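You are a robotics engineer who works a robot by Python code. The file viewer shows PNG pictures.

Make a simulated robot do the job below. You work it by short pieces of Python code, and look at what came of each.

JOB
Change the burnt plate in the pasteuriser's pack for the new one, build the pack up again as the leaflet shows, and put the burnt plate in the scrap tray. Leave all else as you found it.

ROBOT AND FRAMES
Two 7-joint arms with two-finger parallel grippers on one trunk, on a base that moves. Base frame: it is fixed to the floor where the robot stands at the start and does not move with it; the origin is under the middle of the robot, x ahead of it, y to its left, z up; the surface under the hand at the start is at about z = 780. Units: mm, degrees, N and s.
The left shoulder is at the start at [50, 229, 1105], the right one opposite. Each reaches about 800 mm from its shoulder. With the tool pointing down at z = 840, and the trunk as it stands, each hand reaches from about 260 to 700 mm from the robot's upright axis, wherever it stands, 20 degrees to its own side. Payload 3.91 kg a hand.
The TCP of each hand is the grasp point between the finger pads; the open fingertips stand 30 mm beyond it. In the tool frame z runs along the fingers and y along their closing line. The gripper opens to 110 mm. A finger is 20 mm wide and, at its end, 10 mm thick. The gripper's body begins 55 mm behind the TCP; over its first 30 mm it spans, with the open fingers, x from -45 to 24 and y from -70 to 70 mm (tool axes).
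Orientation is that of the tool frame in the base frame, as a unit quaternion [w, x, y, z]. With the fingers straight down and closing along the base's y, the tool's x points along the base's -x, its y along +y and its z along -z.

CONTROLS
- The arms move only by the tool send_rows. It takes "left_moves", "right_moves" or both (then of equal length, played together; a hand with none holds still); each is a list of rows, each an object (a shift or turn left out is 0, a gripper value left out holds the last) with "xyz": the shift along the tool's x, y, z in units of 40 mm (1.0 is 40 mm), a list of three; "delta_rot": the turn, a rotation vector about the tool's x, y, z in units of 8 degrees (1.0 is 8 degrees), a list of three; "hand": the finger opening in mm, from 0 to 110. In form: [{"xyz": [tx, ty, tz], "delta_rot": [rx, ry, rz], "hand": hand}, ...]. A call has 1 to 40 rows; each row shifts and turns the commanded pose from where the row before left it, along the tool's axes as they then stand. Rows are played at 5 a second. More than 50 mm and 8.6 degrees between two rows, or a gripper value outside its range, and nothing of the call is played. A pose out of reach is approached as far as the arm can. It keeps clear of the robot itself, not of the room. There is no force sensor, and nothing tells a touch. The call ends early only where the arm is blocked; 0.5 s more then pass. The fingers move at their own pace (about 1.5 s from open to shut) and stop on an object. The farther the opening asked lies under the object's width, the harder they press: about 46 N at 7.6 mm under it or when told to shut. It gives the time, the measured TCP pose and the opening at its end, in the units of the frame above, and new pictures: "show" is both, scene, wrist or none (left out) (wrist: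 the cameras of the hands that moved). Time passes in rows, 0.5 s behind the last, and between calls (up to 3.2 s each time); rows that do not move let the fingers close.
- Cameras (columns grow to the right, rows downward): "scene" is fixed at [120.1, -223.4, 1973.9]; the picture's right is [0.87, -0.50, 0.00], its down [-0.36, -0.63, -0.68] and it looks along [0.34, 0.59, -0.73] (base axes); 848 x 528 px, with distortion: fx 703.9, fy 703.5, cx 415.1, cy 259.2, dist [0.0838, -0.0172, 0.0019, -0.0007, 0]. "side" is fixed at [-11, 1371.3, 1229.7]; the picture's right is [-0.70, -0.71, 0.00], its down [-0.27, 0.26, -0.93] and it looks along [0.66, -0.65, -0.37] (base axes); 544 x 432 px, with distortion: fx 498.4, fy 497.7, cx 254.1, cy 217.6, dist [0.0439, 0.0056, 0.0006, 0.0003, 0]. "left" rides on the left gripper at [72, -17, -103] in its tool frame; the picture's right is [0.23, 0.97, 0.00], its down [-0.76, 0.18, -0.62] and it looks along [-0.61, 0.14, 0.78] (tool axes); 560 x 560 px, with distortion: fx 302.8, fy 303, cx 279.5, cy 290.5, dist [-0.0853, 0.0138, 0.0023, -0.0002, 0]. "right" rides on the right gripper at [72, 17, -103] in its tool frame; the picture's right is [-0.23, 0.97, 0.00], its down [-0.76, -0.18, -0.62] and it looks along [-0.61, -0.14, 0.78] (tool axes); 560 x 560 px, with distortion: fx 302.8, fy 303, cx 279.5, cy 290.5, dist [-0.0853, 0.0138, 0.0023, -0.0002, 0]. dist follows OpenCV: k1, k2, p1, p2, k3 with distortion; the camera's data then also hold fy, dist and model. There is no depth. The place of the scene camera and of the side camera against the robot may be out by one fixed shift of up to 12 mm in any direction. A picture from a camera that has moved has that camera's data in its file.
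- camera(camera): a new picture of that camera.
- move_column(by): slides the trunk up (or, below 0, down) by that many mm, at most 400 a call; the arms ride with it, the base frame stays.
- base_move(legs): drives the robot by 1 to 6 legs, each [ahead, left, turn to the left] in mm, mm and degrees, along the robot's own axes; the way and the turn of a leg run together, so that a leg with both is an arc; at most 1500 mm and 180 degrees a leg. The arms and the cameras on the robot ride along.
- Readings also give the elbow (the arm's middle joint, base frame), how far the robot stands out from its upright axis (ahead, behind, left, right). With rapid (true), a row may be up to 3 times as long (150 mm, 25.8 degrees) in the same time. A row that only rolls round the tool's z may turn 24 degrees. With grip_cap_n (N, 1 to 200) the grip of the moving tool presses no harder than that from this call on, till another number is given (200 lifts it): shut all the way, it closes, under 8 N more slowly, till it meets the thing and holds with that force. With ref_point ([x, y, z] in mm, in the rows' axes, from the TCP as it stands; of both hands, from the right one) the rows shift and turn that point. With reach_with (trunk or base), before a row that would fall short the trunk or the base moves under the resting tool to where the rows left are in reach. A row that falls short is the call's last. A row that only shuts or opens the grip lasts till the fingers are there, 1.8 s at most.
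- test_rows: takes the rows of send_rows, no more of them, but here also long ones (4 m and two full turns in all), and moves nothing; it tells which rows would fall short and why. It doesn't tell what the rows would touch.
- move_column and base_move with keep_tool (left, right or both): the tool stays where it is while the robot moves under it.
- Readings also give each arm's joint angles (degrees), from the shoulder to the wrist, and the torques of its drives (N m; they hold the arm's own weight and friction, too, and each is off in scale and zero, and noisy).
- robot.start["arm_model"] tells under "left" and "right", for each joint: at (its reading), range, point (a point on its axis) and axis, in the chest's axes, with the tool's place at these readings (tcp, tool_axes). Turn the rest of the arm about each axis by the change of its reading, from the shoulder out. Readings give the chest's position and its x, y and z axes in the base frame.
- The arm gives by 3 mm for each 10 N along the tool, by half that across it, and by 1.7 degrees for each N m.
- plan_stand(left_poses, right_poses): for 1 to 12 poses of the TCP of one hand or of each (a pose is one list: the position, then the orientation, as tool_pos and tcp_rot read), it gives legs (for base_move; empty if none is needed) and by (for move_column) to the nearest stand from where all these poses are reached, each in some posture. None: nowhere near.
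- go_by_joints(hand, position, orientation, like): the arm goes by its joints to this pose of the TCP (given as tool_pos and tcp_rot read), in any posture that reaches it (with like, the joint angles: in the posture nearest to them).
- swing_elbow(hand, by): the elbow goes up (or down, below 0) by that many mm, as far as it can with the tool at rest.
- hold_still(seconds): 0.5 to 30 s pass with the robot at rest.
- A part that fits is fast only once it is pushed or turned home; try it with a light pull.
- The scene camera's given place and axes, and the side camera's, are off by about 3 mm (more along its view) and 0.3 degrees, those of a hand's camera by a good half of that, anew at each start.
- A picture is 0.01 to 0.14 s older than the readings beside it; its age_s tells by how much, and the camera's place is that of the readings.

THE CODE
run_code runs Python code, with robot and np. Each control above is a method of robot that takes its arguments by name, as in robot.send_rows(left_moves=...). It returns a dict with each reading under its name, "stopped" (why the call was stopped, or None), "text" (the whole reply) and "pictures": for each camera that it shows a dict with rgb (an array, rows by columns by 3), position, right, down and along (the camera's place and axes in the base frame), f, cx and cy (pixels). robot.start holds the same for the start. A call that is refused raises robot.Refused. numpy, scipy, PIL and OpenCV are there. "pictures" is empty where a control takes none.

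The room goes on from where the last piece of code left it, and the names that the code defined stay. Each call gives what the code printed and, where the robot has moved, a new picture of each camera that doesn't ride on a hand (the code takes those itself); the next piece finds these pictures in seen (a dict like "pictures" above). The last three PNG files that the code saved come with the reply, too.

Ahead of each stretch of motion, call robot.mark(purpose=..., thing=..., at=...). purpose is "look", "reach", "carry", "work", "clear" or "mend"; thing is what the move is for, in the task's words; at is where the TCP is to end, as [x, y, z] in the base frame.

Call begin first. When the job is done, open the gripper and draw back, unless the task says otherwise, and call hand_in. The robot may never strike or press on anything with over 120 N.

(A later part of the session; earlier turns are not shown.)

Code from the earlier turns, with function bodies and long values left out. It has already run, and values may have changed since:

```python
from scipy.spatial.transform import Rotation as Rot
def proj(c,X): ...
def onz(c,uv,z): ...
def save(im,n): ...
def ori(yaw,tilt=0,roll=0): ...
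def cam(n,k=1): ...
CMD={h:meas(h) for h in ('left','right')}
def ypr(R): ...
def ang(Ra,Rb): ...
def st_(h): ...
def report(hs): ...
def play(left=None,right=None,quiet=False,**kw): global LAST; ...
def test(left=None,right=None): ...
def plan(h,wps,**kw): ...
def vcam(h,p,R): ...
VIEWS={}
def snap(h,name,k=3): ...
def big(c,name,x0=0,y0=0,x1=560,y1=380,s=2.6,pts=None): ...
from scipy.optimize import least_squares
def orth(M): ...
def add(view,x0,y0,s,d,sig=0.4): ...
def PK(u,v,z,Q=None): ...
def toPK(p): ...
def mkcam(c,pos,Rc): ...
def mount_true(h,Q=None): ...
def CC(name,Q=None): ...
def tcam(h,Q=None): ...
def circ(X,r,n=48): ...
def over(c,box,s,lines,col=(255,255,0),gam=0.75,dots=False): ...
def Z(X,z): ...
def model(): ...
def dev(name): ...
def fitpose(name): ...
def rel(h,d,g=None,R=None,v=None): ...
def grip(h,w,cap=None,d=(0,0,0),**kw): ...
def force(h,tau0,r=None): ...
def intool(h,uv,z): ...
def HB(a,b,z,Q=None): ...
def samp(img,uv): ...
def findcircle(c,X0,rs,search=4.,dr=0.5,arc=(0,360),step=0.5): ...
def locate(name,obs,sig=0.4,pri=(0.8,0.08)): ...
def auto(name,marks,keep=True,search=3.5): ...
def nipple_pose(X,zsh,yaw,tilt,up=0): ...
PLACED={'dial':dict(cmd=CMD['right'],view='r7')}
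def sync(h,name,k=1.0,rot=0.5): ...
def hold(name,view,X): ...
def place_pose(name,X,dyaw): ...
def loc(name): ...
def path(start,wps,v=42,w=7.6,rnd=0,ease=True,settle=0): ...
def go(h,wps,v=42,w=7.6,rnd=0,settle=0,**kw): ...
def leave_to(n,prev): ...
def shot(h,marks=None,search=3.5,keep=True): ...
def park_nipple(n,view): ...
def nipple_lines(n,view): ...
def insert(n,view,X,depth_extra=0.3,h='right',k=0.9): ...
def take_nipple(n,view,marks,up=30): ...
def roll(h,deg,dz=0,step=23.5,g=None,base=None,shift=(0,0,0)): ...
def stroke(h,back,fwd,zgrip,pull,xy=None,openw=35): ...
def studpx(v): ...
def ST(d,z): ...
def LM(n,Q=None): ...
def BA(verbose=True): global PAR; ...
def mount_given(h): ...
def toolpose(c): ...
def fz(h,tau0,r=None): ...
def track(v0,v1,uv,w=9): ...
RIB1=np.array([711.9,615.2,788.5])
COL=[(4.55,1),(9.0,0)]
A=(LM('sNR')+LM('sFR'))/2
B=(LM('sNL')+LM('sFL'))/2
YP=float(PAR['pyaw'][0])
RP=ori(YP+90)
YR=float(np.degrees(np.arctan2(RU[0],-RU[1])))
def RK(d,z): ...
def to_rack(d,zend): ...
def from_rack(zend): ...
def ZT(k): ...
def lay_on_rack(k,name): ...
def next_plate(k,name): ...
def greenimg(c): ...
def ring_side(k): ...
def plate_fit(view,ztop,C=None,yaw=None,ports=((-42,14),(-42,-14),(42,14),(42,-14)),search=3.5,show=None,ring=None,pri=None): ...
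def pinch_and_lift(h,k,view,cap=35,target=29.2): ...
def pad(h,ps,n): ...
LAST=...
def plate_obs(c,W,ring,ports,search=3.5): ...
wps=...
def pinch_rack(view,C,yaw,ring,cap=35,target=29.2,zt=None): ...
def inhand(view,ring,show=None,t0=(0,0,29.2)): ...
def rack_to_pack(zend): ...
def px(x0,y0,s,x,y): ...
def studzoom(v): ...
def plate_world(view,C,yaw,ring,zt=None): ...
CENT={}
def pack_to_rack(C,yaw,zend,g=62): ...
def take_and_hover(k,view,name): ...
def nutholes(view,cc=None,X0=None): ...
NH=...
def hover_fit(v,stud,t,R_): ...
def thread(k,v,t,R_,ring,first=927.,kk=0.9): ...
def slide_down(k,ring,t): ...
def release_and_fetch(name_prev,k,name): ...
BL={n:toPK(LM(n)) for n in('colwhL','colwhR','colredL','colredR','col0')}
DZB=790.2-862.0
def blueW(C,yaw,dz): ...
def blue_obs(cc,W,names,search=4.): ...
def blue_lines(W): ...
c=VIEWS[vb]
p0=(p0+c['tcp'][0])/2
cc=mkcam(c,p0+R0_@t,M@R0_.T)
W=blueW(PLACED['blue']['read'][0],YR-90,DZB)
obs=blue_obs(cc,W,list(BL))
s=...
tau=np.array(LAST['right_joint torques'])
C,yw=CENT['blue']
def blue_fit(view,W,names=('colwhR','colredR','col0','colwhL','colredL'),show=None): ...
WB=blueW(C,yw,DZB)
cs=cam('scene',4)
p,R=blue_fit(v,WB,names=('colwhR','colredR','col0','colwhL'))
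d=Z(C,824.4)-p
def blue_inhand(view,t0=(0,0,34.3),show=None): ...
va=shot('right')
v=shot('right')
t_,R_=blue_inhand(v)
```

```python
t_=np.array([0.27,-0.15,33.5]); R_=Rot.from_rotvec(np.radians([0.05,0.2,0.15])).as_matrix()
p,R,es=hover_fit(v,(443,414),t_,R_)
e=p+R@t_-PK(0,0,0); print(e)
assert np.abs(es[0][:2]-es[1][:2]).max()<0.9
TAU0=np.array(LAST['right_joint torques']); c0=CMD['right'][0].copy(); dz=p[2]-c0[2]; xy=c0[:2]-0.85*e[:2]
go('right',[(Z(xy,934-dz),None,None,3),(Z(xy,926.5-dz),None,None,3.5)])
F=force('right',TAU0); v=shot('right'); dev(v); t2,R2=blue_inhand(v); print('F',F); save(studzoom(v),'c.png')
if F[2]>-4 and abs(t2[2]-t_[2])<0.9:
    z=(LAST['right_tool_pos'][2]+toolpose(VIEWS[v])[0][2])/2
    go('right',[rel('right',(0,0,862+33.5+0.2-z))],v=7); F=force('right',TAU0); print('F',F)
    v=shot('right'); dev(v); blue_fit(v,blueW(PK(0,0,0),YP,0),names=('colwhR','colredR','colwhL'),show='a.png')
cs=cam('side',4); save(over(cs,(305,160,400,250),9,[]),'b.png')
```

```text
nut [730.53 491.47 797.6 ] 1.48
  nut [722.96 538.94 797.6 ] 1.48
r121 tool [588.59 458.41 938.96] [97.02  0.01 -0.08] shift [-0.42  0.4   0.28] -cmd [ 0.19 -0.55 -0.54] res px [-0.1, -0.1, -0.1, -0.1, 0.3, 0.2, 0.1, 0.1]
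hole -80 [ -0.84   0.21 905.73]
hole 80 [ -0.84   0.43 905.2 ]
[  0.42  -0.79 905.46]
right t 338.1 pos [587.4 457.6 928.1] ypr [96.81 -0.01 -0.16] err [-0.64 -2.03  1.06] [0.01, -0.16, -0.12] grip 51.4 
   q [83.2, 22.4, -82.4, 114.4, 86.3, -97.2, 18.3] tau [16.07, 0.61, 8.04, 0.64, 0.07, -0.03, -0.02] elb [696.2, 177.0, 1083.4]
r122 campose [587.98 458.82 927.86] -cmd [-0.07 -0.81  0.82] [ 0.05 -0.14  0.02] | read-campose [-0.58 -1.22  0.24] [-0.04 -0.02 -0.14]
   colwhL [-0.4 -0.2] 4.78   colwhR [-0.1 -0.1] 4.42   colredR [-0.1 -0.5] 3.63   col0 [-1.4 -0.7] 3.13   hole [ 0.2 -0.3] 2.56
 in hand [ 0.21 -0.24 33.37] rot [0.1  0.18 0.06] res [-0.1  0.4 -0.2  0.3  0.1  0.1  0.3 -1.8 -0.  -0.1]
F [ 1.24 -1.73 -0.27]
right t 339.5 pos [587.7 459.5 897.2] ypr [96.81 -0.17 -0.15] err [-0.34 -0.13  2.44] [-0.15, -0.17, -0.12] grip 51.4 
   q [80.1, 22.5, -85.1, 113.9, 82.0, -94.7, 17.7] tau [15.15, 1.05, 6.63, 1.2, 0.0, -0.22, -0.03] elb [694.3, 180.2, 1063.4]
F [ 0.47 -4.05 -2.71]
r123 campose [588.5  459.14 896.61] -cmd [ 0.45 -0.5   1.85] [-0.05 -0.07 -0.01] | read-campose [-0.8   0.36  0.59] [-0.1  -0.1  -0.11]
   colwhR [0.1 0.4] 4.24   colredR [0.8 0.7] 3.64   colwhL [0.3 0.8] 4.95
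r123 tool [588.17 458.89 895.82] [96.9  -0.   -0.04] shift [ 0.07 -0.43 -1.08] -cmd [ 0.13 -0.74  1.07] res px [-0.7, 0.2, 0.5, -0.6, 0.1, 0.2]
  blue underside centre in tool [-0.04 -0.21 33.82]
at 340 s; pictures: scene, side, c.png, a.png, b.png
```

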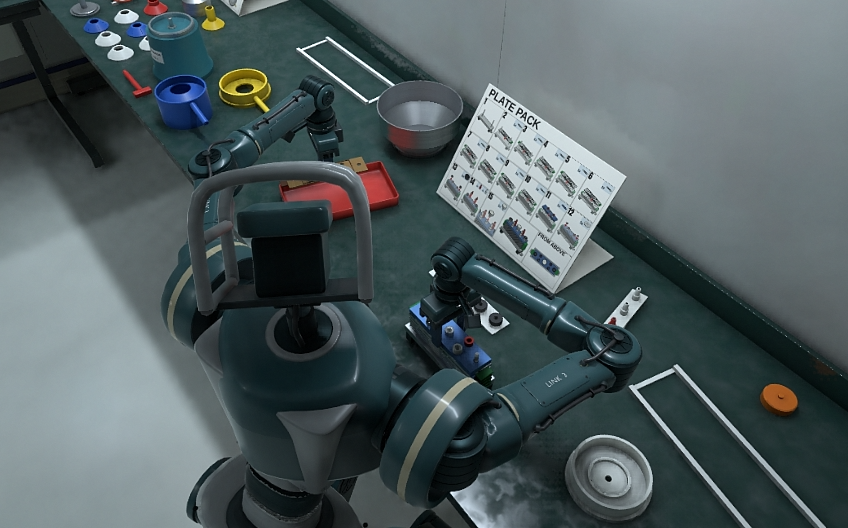

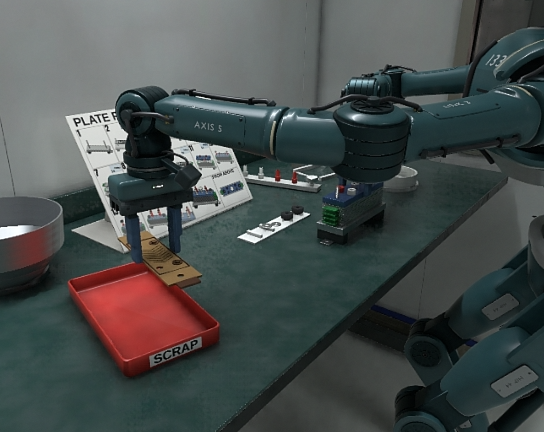

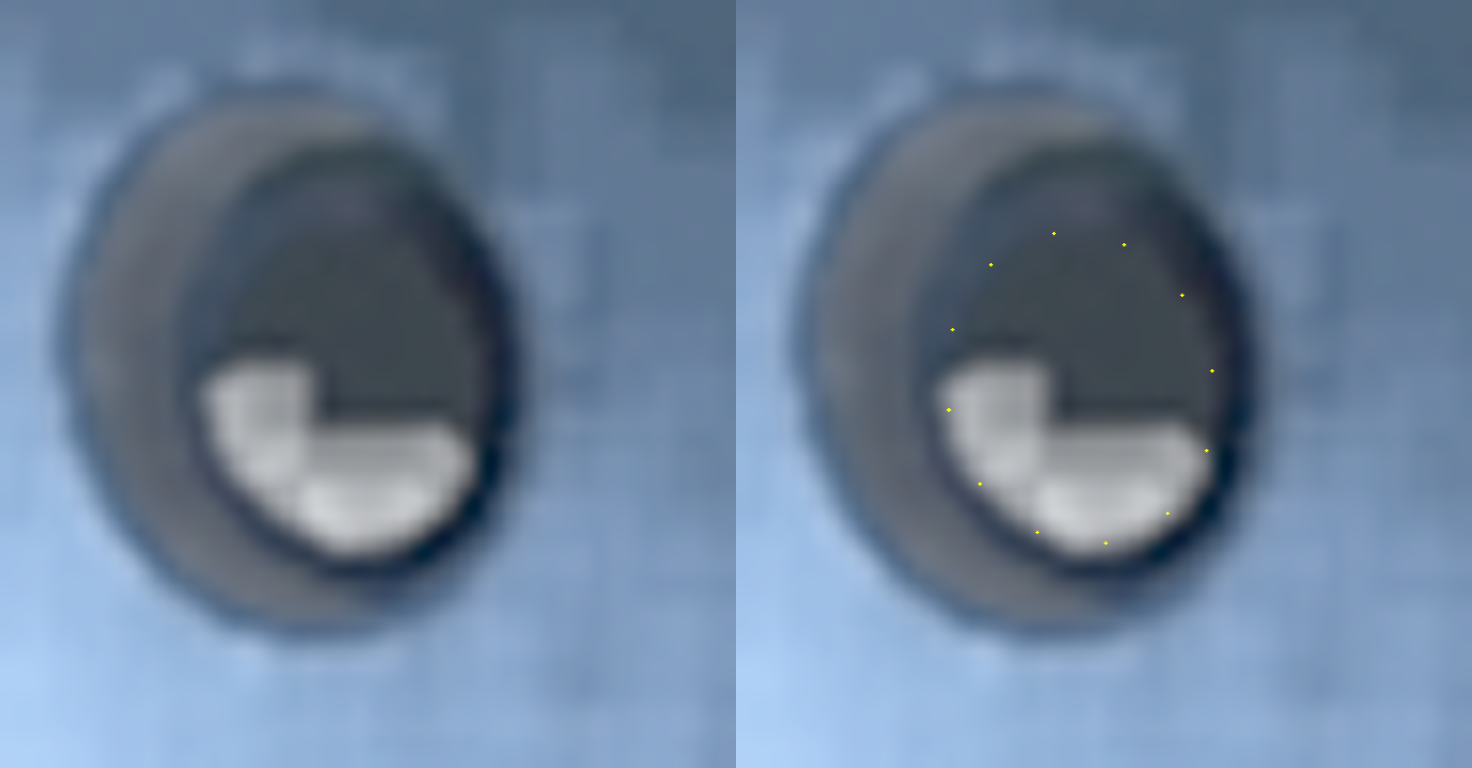

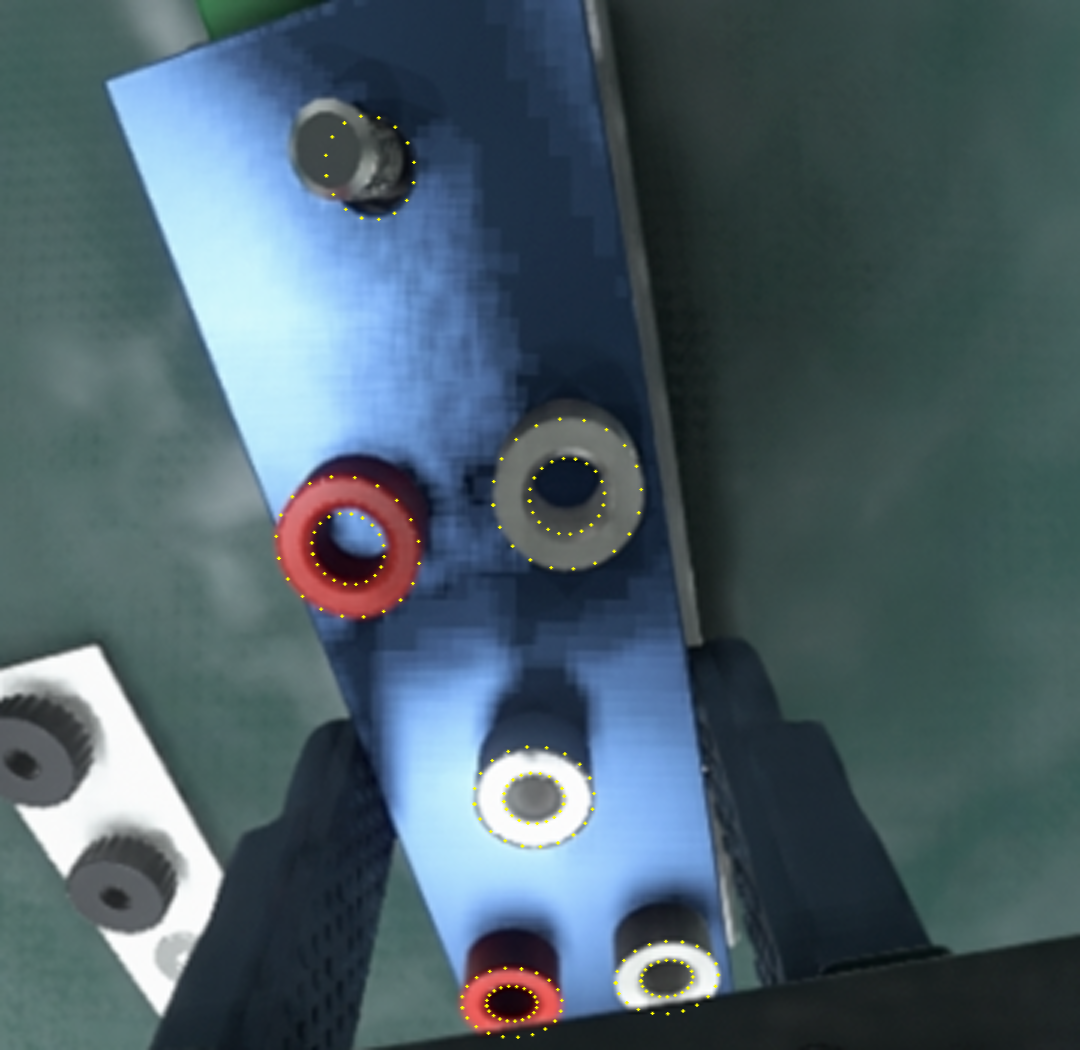

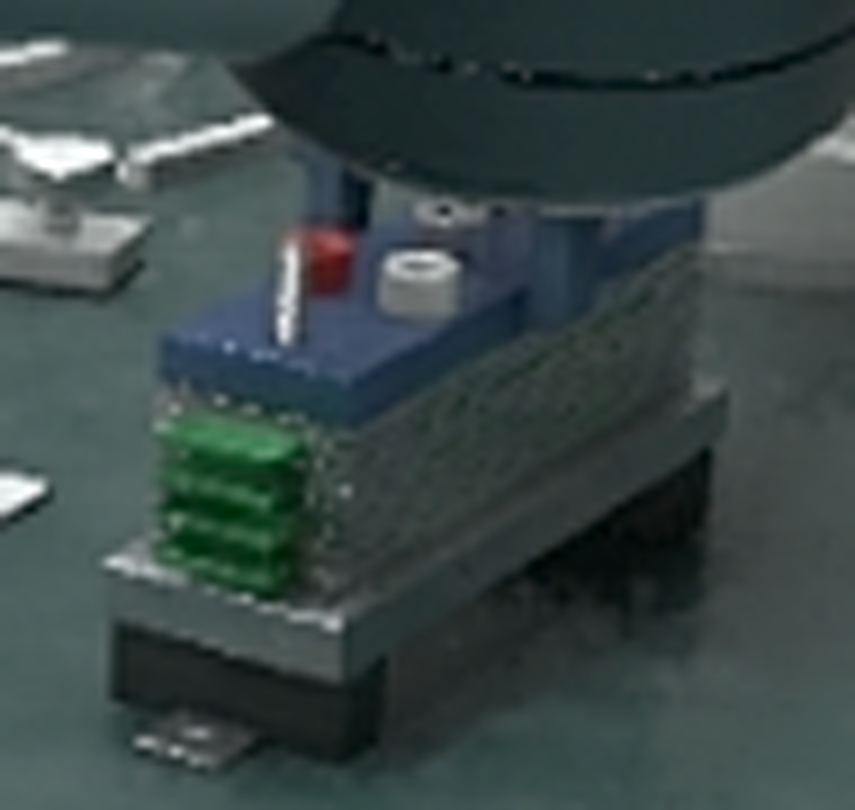

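```python
cs=CC(cam('scene',4))
WZ={'L':786.1,'R':793.0}
WP={}
for n,g in(('L',(716,579)),('R',(712,615))):
    X,s=findcircle(cs,[g[0],g[1],WZ[n]],[(12,0),(4.6,0)],4,dr=1.0); WP[n]=X; print(n,X,s)
ims=[over(cs,(440,272,490,312),14,[circ(WP[n],12,16) for n in WP],dots=True,gam=1.2)]
save(ims[0],'a.png')
save(np.hstack([over(CC(n),(190,170,380,330),4,[circ(WP[k],12,16)],dots=True,gam=1.2) for n,k in(('r47','R'),('r62','L'))]),'b.png')
for n in('r43','r44','r45','r46','r47','r48','r58','r59','r60','r61','r62','r63'): print(n,VIEWS[n]['tcp'][0],ypr(VIEWS[n]['tcp'][1]))
print(RIB1,A,B)
```

```text
L [712.4 583.6 786.1] 1.843775749206543
R [715.7 615.7 793. ] 1.5489182472229004
r43 [599.2 380.8 907. ] [151.87  -0.03   0.11]
r44 [598.  378.9 906.2] [151.87  -0.06   0.22]
r45 [597.5 380.8 914.4] [151.87   0.19   0.17]
r46 [711.5 616.9 844.7] [ 7.   -0.11  0.01]
r47 [712.9 614.3 822.4] [ 7.11 -0.11  0.01]
r48 [711.9 613.6 820.2] [ 6.42 -0.1   0.24]
r58 [577.7 538.7 935.8] [96.65  0.09  0.08]
r59 [579.9 537.7 906.5] [96.73 -0.    0.  ]
r60 [578.4 539.1 916.9] [96.73 -0.08  0.09]
r61 [714.5 577.3 824.7] [96.73 -0.16  0.01]
r62 [716.7 578.7 815.6] [96.73 -0.08  0.09]
r63 [716.4 578.9 815.3] [96.73 -0.09 -0.08]
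[711.9 615.2 788.5] [728.35 470.94 783.75] [702.52 689.81 783.03]
at 340 s; pictures: a.png, b.png
```

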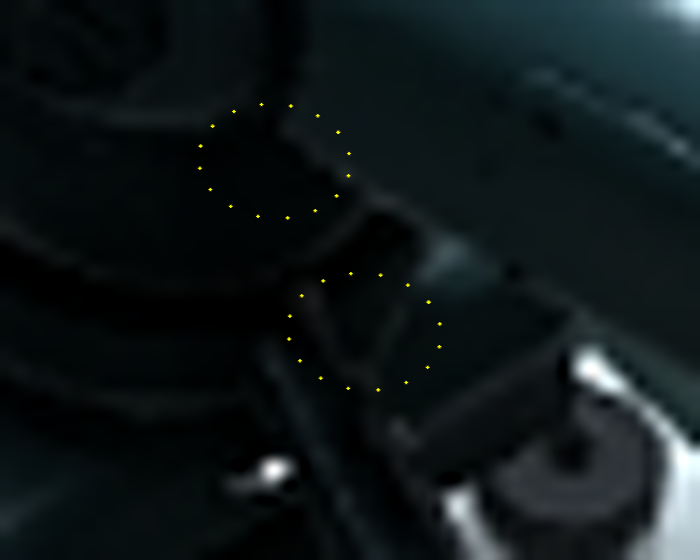

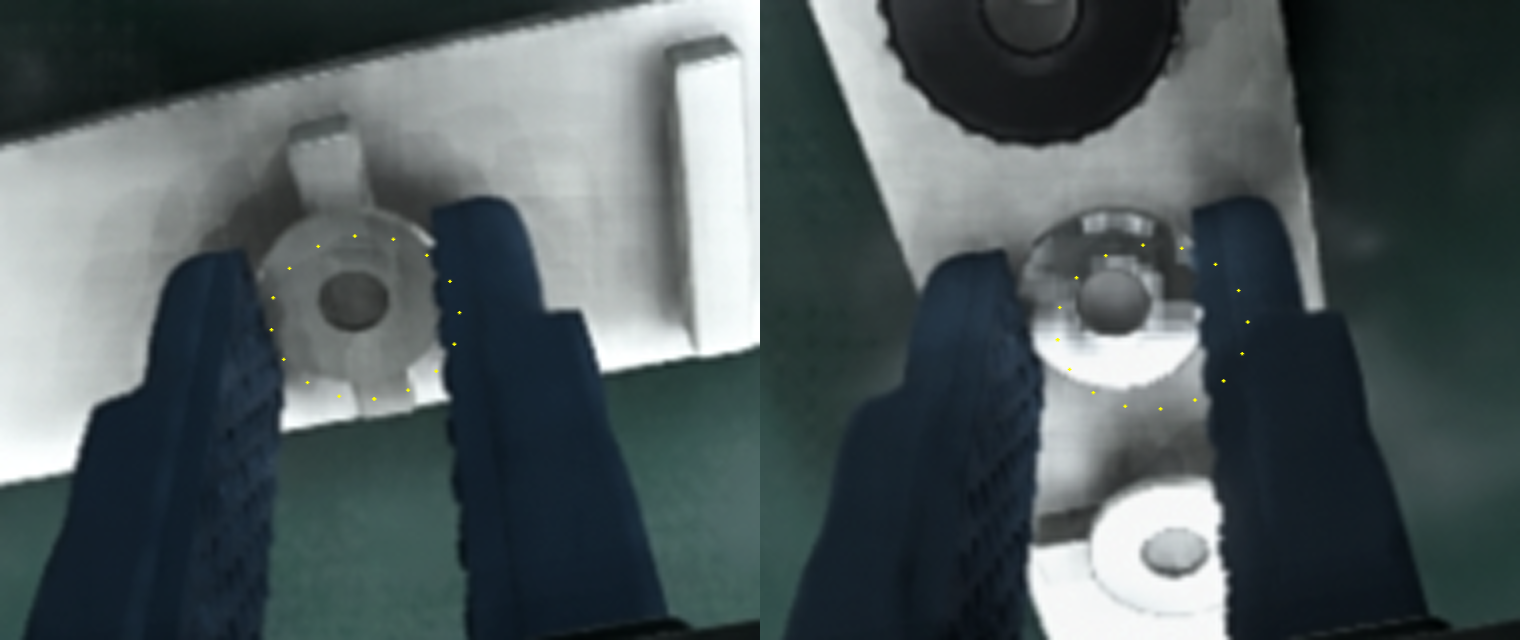

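```python
print(intool('right',np.array([[278.1,244.6]]),30.0))
go('right',[rel('right',(0.2,-0.5,-1.2))],v=2); print(force('right',TAU0))
robot.mark(purpose='clear',thing='pressure plate',at=list(PK(0,0,945)))
grip('right',60,quiet=True)
WP={'L':np.array([716.4,578.8,786.1]),'R':np.array([712.4,614.3,792.6])}
robot.mark(purpose='reach',thing='washer',at=list(Z(WP['L'],816)))
wps=[(Z(CMD['right'][0],925),None,None,15),(Z(CMD['right'][0],944),None,58,25),(PK(70,80,935),RP,38),(Z(WP['L'],875),RP,32),(Z(WP['L'],832),RP,32,20)]
go('right',wps,rnd=0.7,settle=1)
v=shot('right'); dev(v); c=CC(v)
save(over(c,(170,120,400,330),4,[circ(WP[k],r,16) for k in WP for r in(12,4.6)]+[circ(a,3.9,12) for a in NH],dots=True,gam=1.1),'a.png')
cs=cam('side',4); save(over(cs,(305,160,400,250),9,[]),'b.png')
```

```text
Traceback (most recent call last):
  File "code115", line 1, in <module>
    print(intool('right',np.array([[278.1,244.6]]),30.0))
          ~~~~~~^^^^^^^^^^^^^^^^^^^^^^^^^^^^^^^^^^^^^^^^
  File "code19", line 2, in intool
    def intool(h,uv,z): return onz(tcam(h),uv,z)
                               ~~~^^^^^^^^^^^^^^
  File "code3", line 15, in onz
    o,d=ray(c,uv); return o+d*(z-o[2])/d[2]
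        ~~~^^^^^^
  File "code3", line 12, in ray
    p=cv2.undistortPointsIter(np.array([[uv]],float),Kof(c),np.array(c['dist'],float),None,None,(cv2.TERM_CRITERIA_COUNT|cv2.TERM_CRITERIA_EPS,50,1e-9))[0,0]
      ~~~~~~~~~~~~~~~~~~~~~~~^^^^^^^^^^^^^^^^^^^^^^^^^^^^^^^^^^^^^^^^^^^^^^^^^^^^^^^^^^^^^^^^^^^^^^^^^^^^^^^^^^^^^^^^^^^^^^^^^^^^^^^^^^^^^^^^^^^^^^^^^^^
cv2.error: OpenCV(4.12.0) /io/opencv/modules/core/src/matrix_transform.cpp:181: error: (-215:Assertion failed) _src.dims() <= 2 && esz <= 32 in function 'transpose'
at 340 s; pictures: none, as the robot has not moved
```

```python
print(intool('right',(278.1,244.6),30.0))
go('right',[rel('right',(0.2,-0.5,-1.2))],v=2); print(force('right',TAU0))
robot.mark(purpose='clear',thing='pressure plate',at=list(PK(0,0,945)))
grip('right',60,quiet=True)
WP={'L':np.array([716.4,578.8,786.1]),'R':np.array([712.4,614.3,792.6])}
robot.mark(purpose='reach',thing='washer',at=list(Z(WP['L'],816)))
wps=[(Z(CMD['right'][0],925),None,None,15),(Z(CMD['right'][0],944),None,58,25),(PK(70,80,935),RP,38),(Z(WP['L'],875),RP,32),(Z(WP['L'],832),RP,32,20)]
go('right',wps,rnd=0.7,settle=1)
v=shot('right'); dev(v); c=CC(v)
save(over(c,(170,120,400,330),4,[circ(WP[k],r,16) for k in WP for r in(12,4.6)]+[circ(a,3.9,12) for a in NH],dots=True,gam=1.1),'a.png')
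cs=cam('side',4); save(over(cs,(305,160,400,250),9,[]),'b.png')
```

```text
[-0.37 -0.11 30.  ]
right t 339.8 pos [588.  459.4 897.2] ypr [96.97 -0.01 -0.16] err [-0.24  0.27  3.64] [0.01, -0.16, 0.04] grip 51.4 
   q [80.1, 22.6, -85.2, 113.9, 81.9, -94.7, 17.6] tau [13.76, 1.56, 6.15, 0.21, -0.09, -0.24, -0.15] elb [691.3, 176.9, 1066.4]
[ 2.11 -2.75 -7.14]
right t 343.9 pos [715.9 578.3 831.9] ypr [96.97  0.02  0.32] err [-0.5 -0.5 -0.1] [-0.02, 0.32, 0.04] grip 31.6 
   q [76.8, 2.3, -86.1, 61.8, 76.9, -86.9, -13.5] tau [20.63, -0.54, 6.72, 2.83, 0.07, 0.01, 0.0] elb [662.7, 285.1, 1043.1]
r124 campose [716.5  577.24 831.88] -cmd [ 0.1  -1.56 -0.12] [-0.21  0.16 -0.11] | read-campose [-0.6   1.06  0.02] [0.19 0.16 0.15]
at 344 s; pictures: scene, side, a.png, b.png
```

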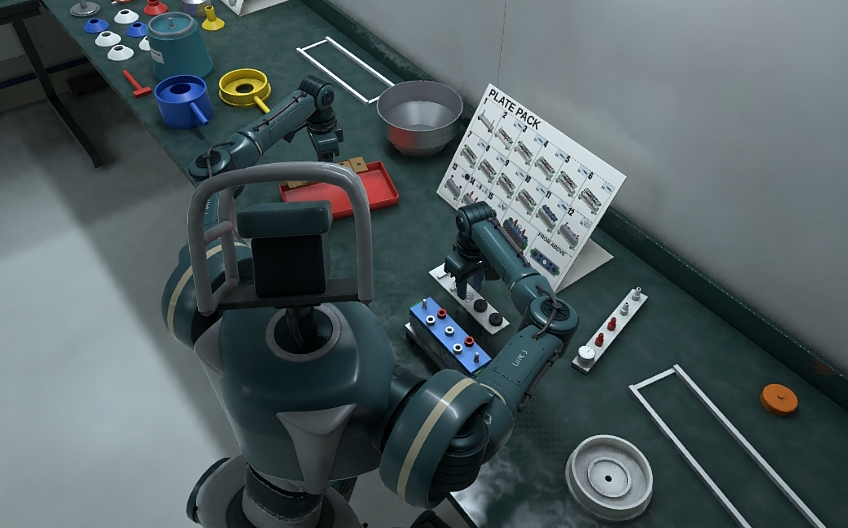

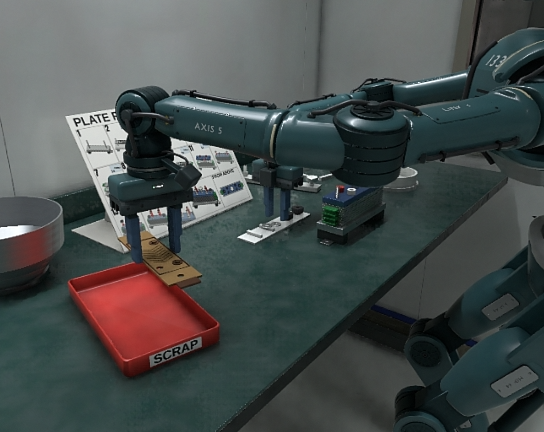

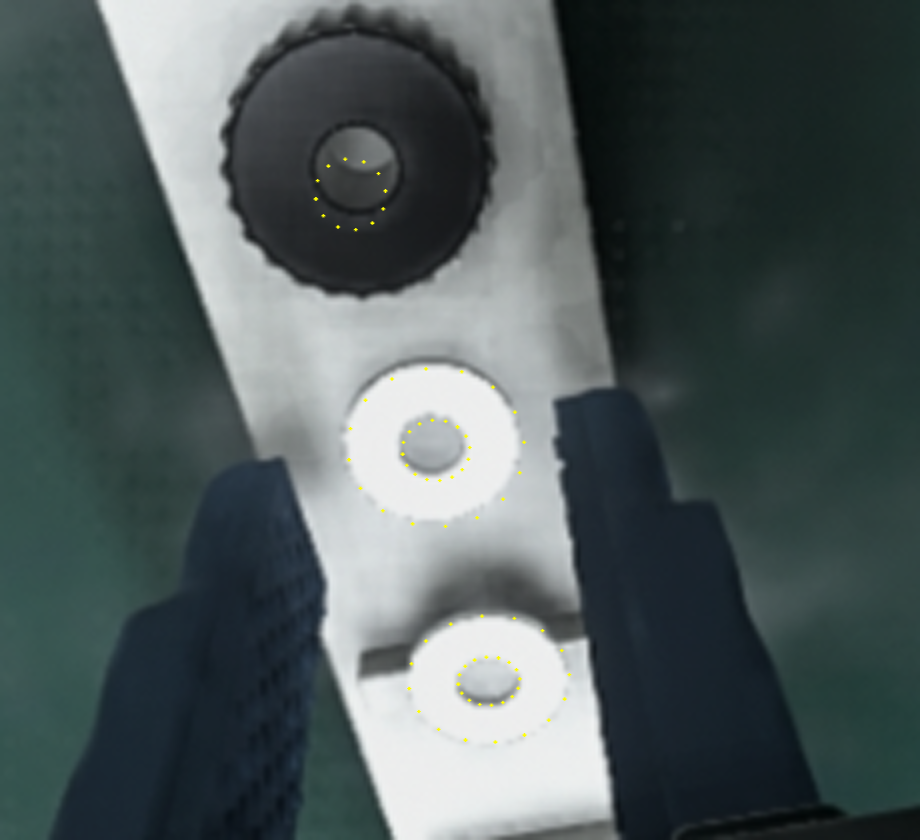

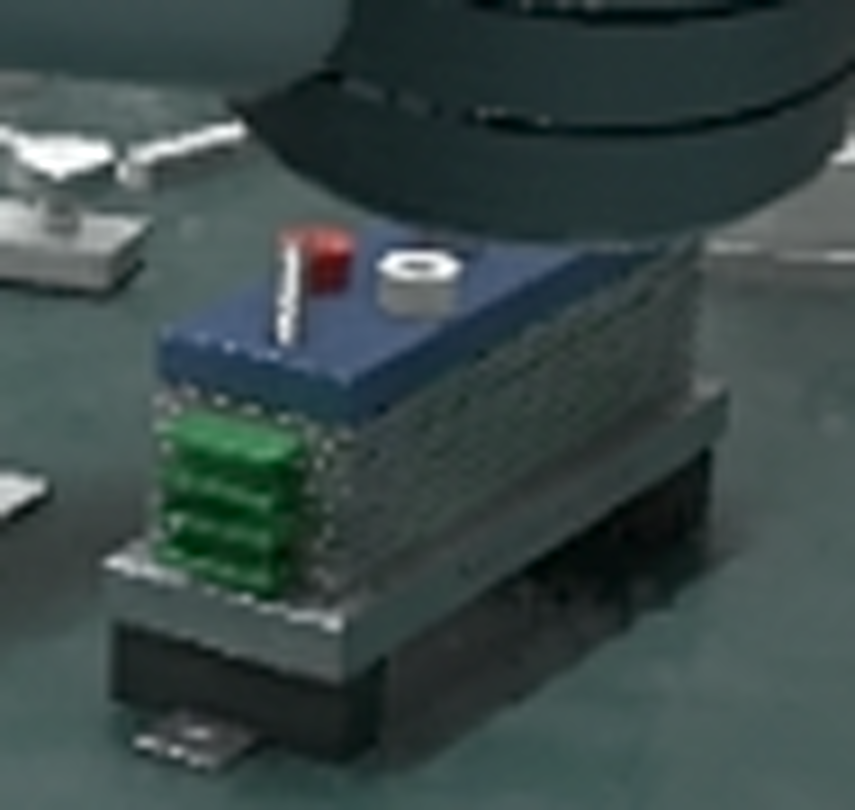

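```python
def in_tool_circle(view,X0,rs,search=2.5,dr=0.5):
    c=dict(tcam('right')); c['rgb']=VIEWS[view]['rgb']; X,s=findcircle(c,X0,rs,search,dr=dr); return X,s
z=(LAST['right_tool_pos'][2]+toolpose(VIEWS[v])[0][2])/2
X,s=in_tool_circle(v,intool('right',px(170,120,4,432.5,443),z-786.1),[(12,-1),(4.6,1)]); print(X,s,z)
d=CMD['right'][1]@[X[0]+0.3,X[1],0]
TAU0=np.array(LAST['right_joint torques'])
go('right',[rel('right',(d[0],d[1],819-z),v=6),rel('right',(d[0],d[1],815.5-z),v=3)])
print(force('right',TAU0))
v=shot('right'); dev(v)
X,s=in_tool_circle(v,[0,0,29.9],[(12,0),(4.6,0)]); print(X,s)
save(over(VIEWS[v],(190,170,380,330),5,[],gam=1.1),'a.png')
```

```text
[-0.83 -0.7  45.79] 3.2064995765686035 831.8915553619416
right t 345.2 pos [716.6 579.6 815.7] ypr [96.97  0.01  0.16] err [-0.43  0.19  0.09] [-0.01, 0.16, 0.04] grip 31.6 
   q [75.2, 1.6, -86.6, 60.0, 75.8, -85.2, -14.4] tau [19.28, -0.97, 6.16, 2.09, 0.12, -0.01, -0.08] elb [660.4, 285.9, 1033.0]
[ 0.53  1.63 -3.58]
r125 campose [717.59 579.14 814.57] -cmd [ 0.56 -0.27 -1.03] [ 0.01  0.05 -0.03] | read-campose [-0.99  0.46  1.13] [-0.02  0.11  0.07]
[-0.7  0.7 29.9] 3.946800470352173
at 345 s; pictures: scene, side, a.png
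```

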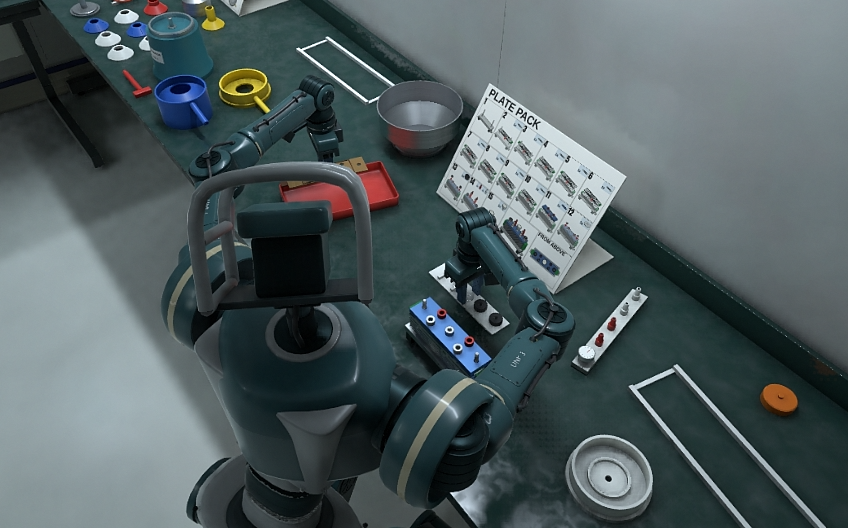

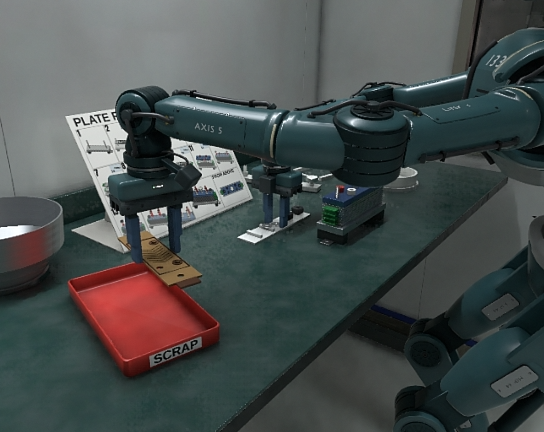

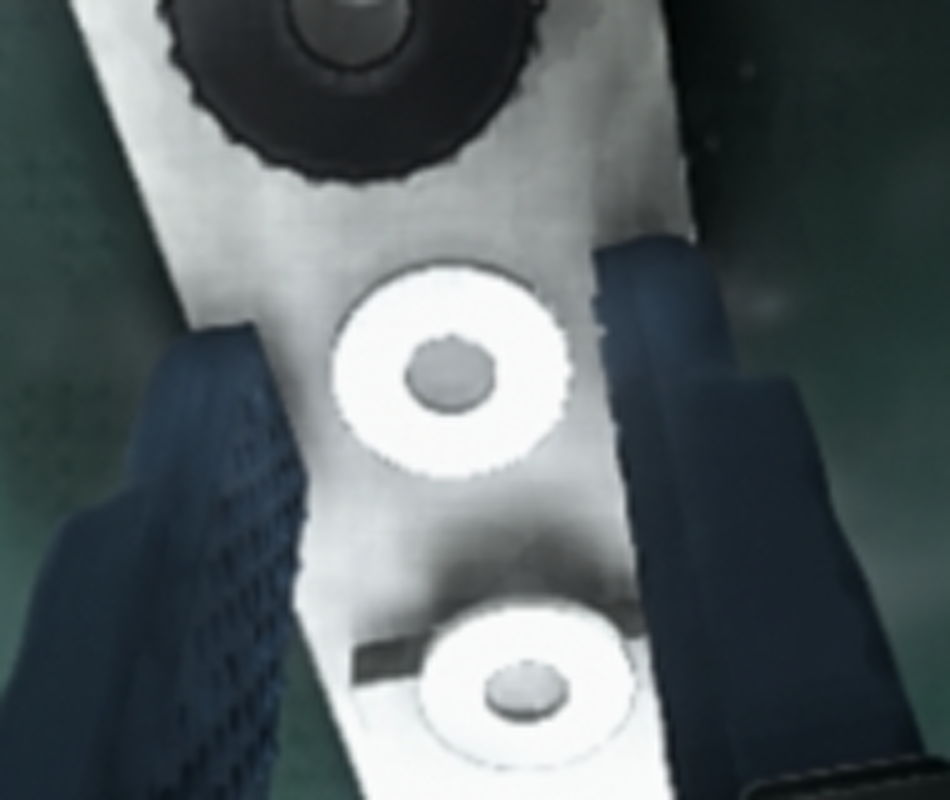

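```python
grip('right',0,22)
va=shot('right'); X,s=in_tool_circle(va,[0,0,29.9],[(4.6,0)]); print(X,s)
assert 19<LAST['right_grip_width']<25
SLp=LM('studL'); SRp=LM('studR')
robot.mark(purpose='carry',thing='washer',at=list(Z(SLp,907)))
wps=[rel('right',(0,0,10),v=7),rel('right',(-4,-1,55),v=25),(PK(95,60,945),RP),(Z(SLp,948),RP),(Z(SLp,936),RP,None,8)]
go('right',wps,rnd=0.7,settle=1)
v=shot('right'); dev(v)
def blue_pack_fit(view,names,search=3.5):
    obs=blue_obs(CC(view),WPK,names,search); return locate(view,[o[1:] for o in obs],sig=0.3,pri=(1.0,0.08))
WPK=blueW(PK(0,0,0),YP,0)
save(over(CC(v),(100,0,460,350),3,blue_lines(WPK)+[circ(SLp,3,12)],dots=True,gam=.9),'a.png')
save(np.hstack([over(VIEWS[k],(240,210,320,280),9,[],gam=.9) for k in(va,v)]),'b.png')
```

```text
right t 346.6 pos [716.8 579.7 815.6] ypr [96.73 -0.16  0.01] err [-0.23  0.29 -0.01] [-0.16, -0.01, -0.2] grip 21.4 
   q [75.3, 1.6, -86.6, 59.9, 75.8, -85.2, -14.4] tau [19.7, -1.52, 6.27, 2.07, 0.17, -0.1, -0.1] elb [660.4, 285.9, 1033.0]
[-0.5 -0.2 29.9] 2.1602470874786377
right t 349.1 pos [579.7 538.1 936.2] ypr [96.73 -0.16  0.01] err [ 1.   -0.41  0.2 ] [-0.16, -0.01, -0.2] grip 21.2 
   q [82.6, 7.6, -79.8, 98.2, 84.1, -100.2, 16.6] tau [15.89, -0.58, 7.22, 0.39, 0.11, -0.03, -0.08] elb [678.1, 260.0, 1073.8]
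r127 campose [580.2  538.85 935.35] -cmd [ 1.49  0.34 -0.65] [-0.09  0.04 -0.17] | read-campose [-0.5  -0.75  0.85] [-0.08 -0.05 -0.03]
at 349 s; pictures: scene, side, a.png, b.png
```

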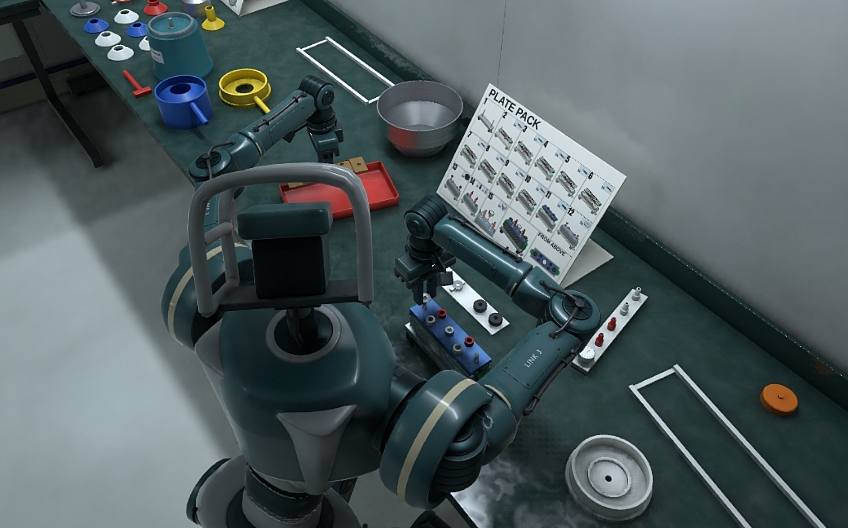

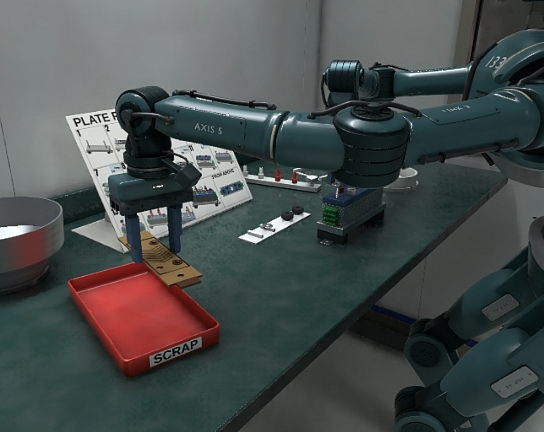

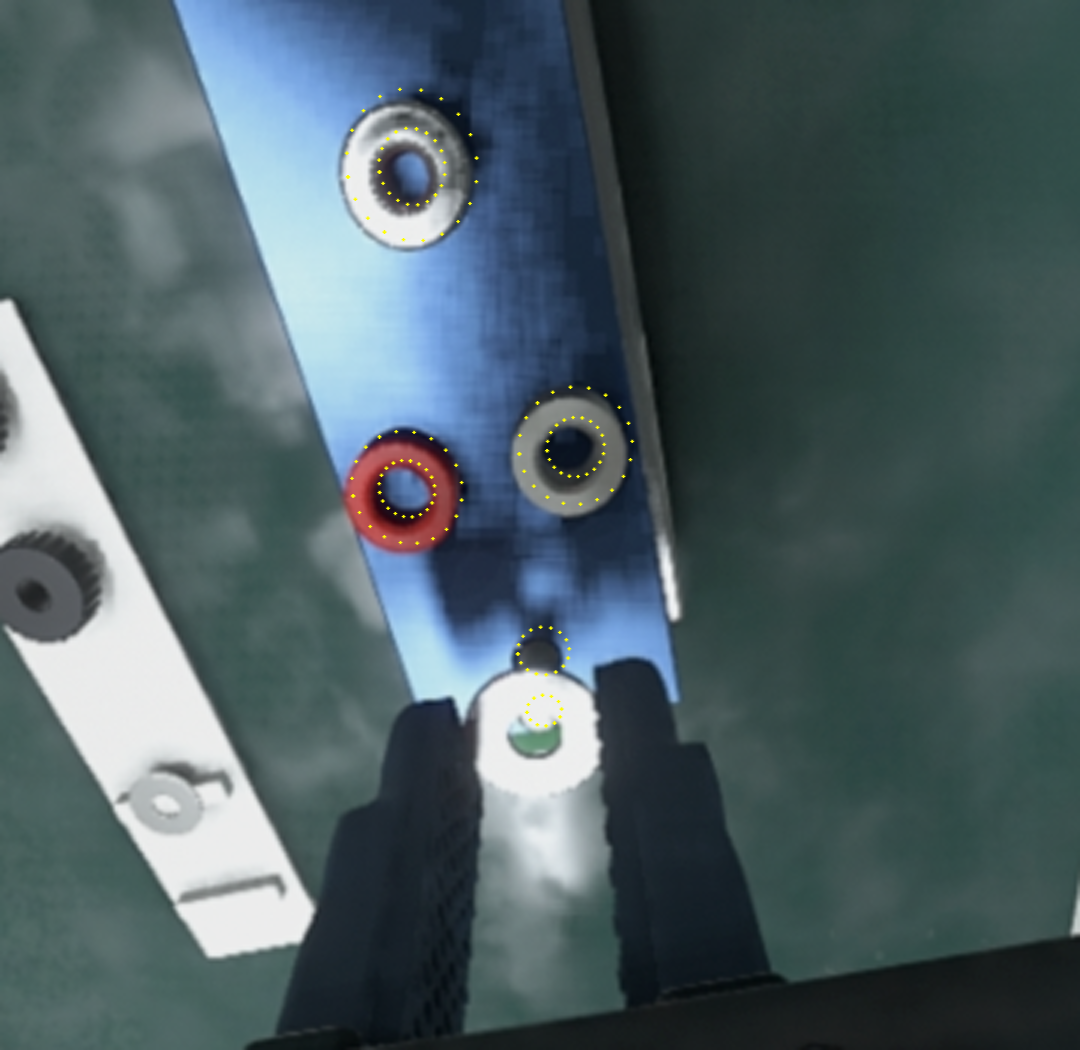

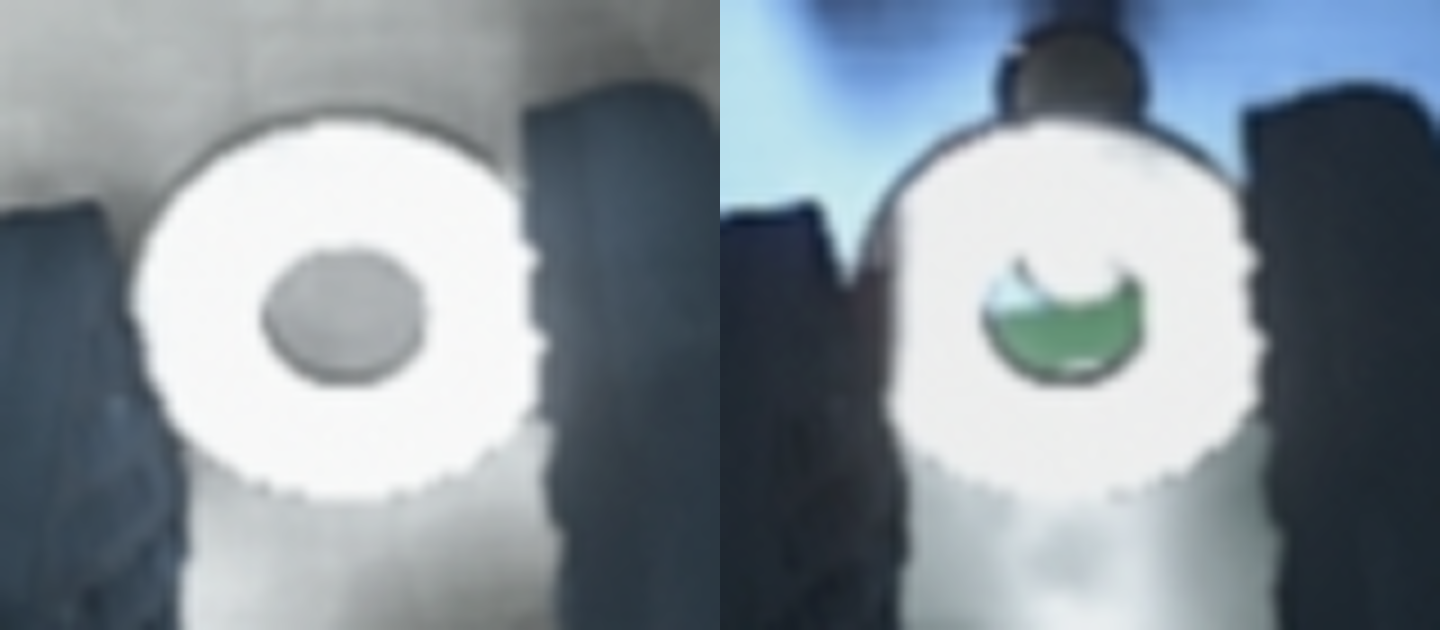

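```python
p,R=blue_pack_fit(v,('colwhL','colredL','col0'))
cc=VIEWS[v]['cc']
tipw=onz(cc,px(240,210,9,350,260),898.3); print('stud tip by blue frame',toPK(tipw))
Xw=intool('right',px(240,210,9,345,316),30.0); print('washer in tool',Xw,'world',toPK(p+R@Xw))
save(over(cc,(250,195,310,265),14,[circ(tipw,3,14),circ(Z(tipw,874.5),4,14),circ(PK(80,0,874.5),5,20),circ(p+R@Xw,4.6,14)],dots=True,gam=.8),'a.png')
# right stud against the plate, from the picture at the plate's seat
c3=VIEWS['r123']['cc']; X,s=findcircle(c3,SRp,[(3.0,1),(4.0,0)],2.5); print('right stud by blue frame',toPK(X),s)
save(over(c3,(190,25,250,85),14,[circ(X,3,14),circ(Z(X,874.5),4,14),circ(PK(-80,0,874.5),5,20)],dots=True,gam=.8),'b.png')
```

```text
colwhL [1.2 1.5] 4.54   colredL [1.7 1.6] 3.33   col0 [1.1 1.1] 5.2
r127 tool [579.   537.69 933.97] [96.8  -0.08  0.06] shift [-0.94 -0.79 -1.8 ] -cmd [ 0.3  -0.82 -2.03] res px [0.1, 0.0, 0.5, -0.2, -0.5, 0.1]
stud tip by blue frame [ 79.28   0.03 898.3 ]
washer in tool [-0.39 -0.22 30.  ] world [ 79.63   0.39 903.97]
right stud by blue frame [-80.98  -0.51 898.34] 4.402655601501465
at 349 s; pictures: a.png, b.png
```

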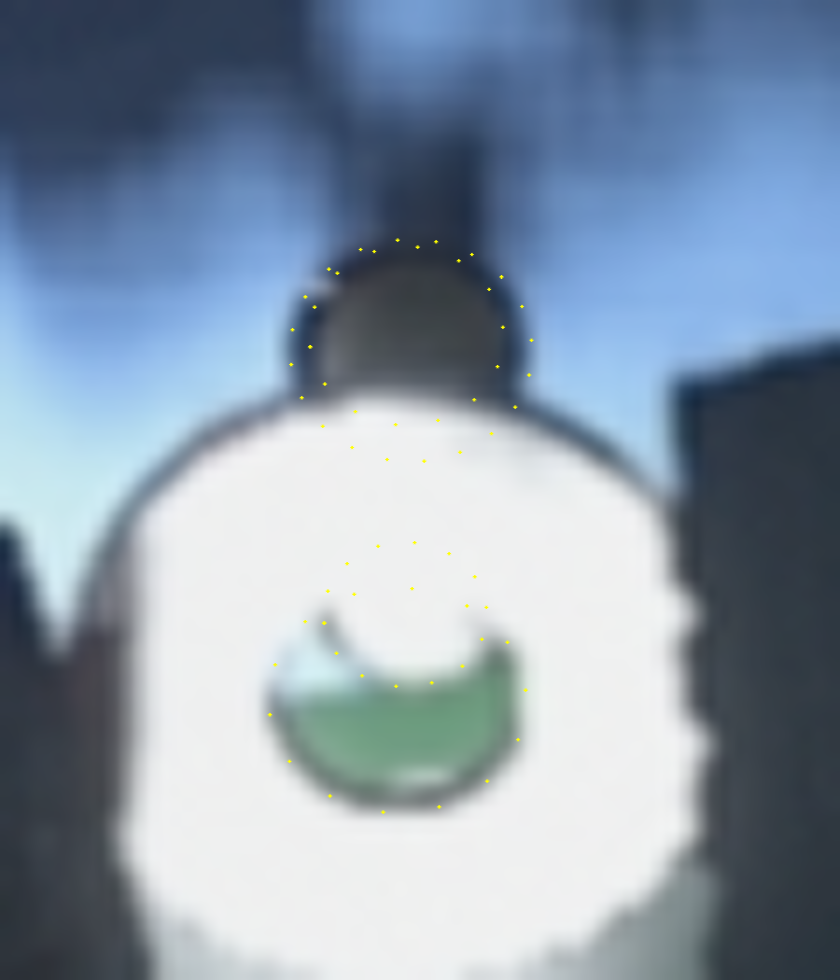

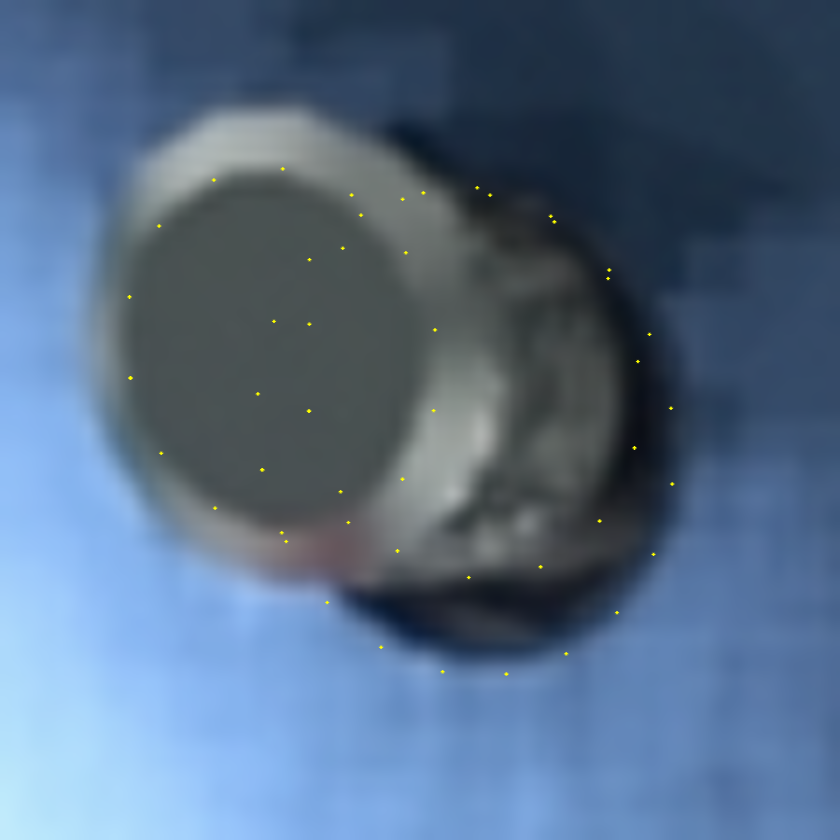

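```python
STUDB={'L':PK(79.3,0.0,898.3),'R':PK(-80.9,-0.4,898.3)}   # studs in the frame of the pressure plate's collars
TAU0=np.array(LAST['right_joint torques']); e=(p+R@Xw-STUDB['L'])[:2]; z=p[2]+0.4
go('right',[rel('right',(-0.8*e[0],-0.8*e[1],932-z),v=3),rel('right',(-0.8*e[0],-0.8*e[1],925.5-z),v=3.5)])
F=force('right',TAU0); print(F)
v2=shot('right'); p2,R2=blue_pack_fit(v2,('colwhL','colredL','col0'))
X,s=in_tool_circle(v2,Xw,[(12,0)]); print(X,s)
save(np.hstack([over(VIEWS[k],(240,210,320,280),9,[],gam=.9) for k in(v,v2)]),'b.png')
```

```text
right t 350.2 pos [579.6 537.5 925.9] ypr [96.97 -0.08  0.09] err [ 1.17 -0.71 -1.23] [-0.09, 0.08, 0.04] grip 21.4 
   q [81.7, 7.7, -80.6, 98.3, 83.1, -99.4, 16.4] tau [16.21, 0.27, 7.05, 1.65, 0.09, -0.04, -0.1] elb [678.8, 257.9, 1071.0]
[-0.71 -3.98  1.89]
   colwhL [0.4 1.5] 4.28   colredL [1.1 1.8] 3.36   col0 [0.2 1.1] 4.48
r128 tool [579.22 537.62 923.64] [96.89 -0.13  0.11] shift [-0.39 -0.52 -1.95] -cmd [ 0.79 -0.59 -3.48] res px [0.1, 0.2, 0.8, -0.5, -0.8, 0.1]
[-0.59 -0.32 30.  ] 1.976601243019104
at 350 s; pictures: scene, side, b.png
```

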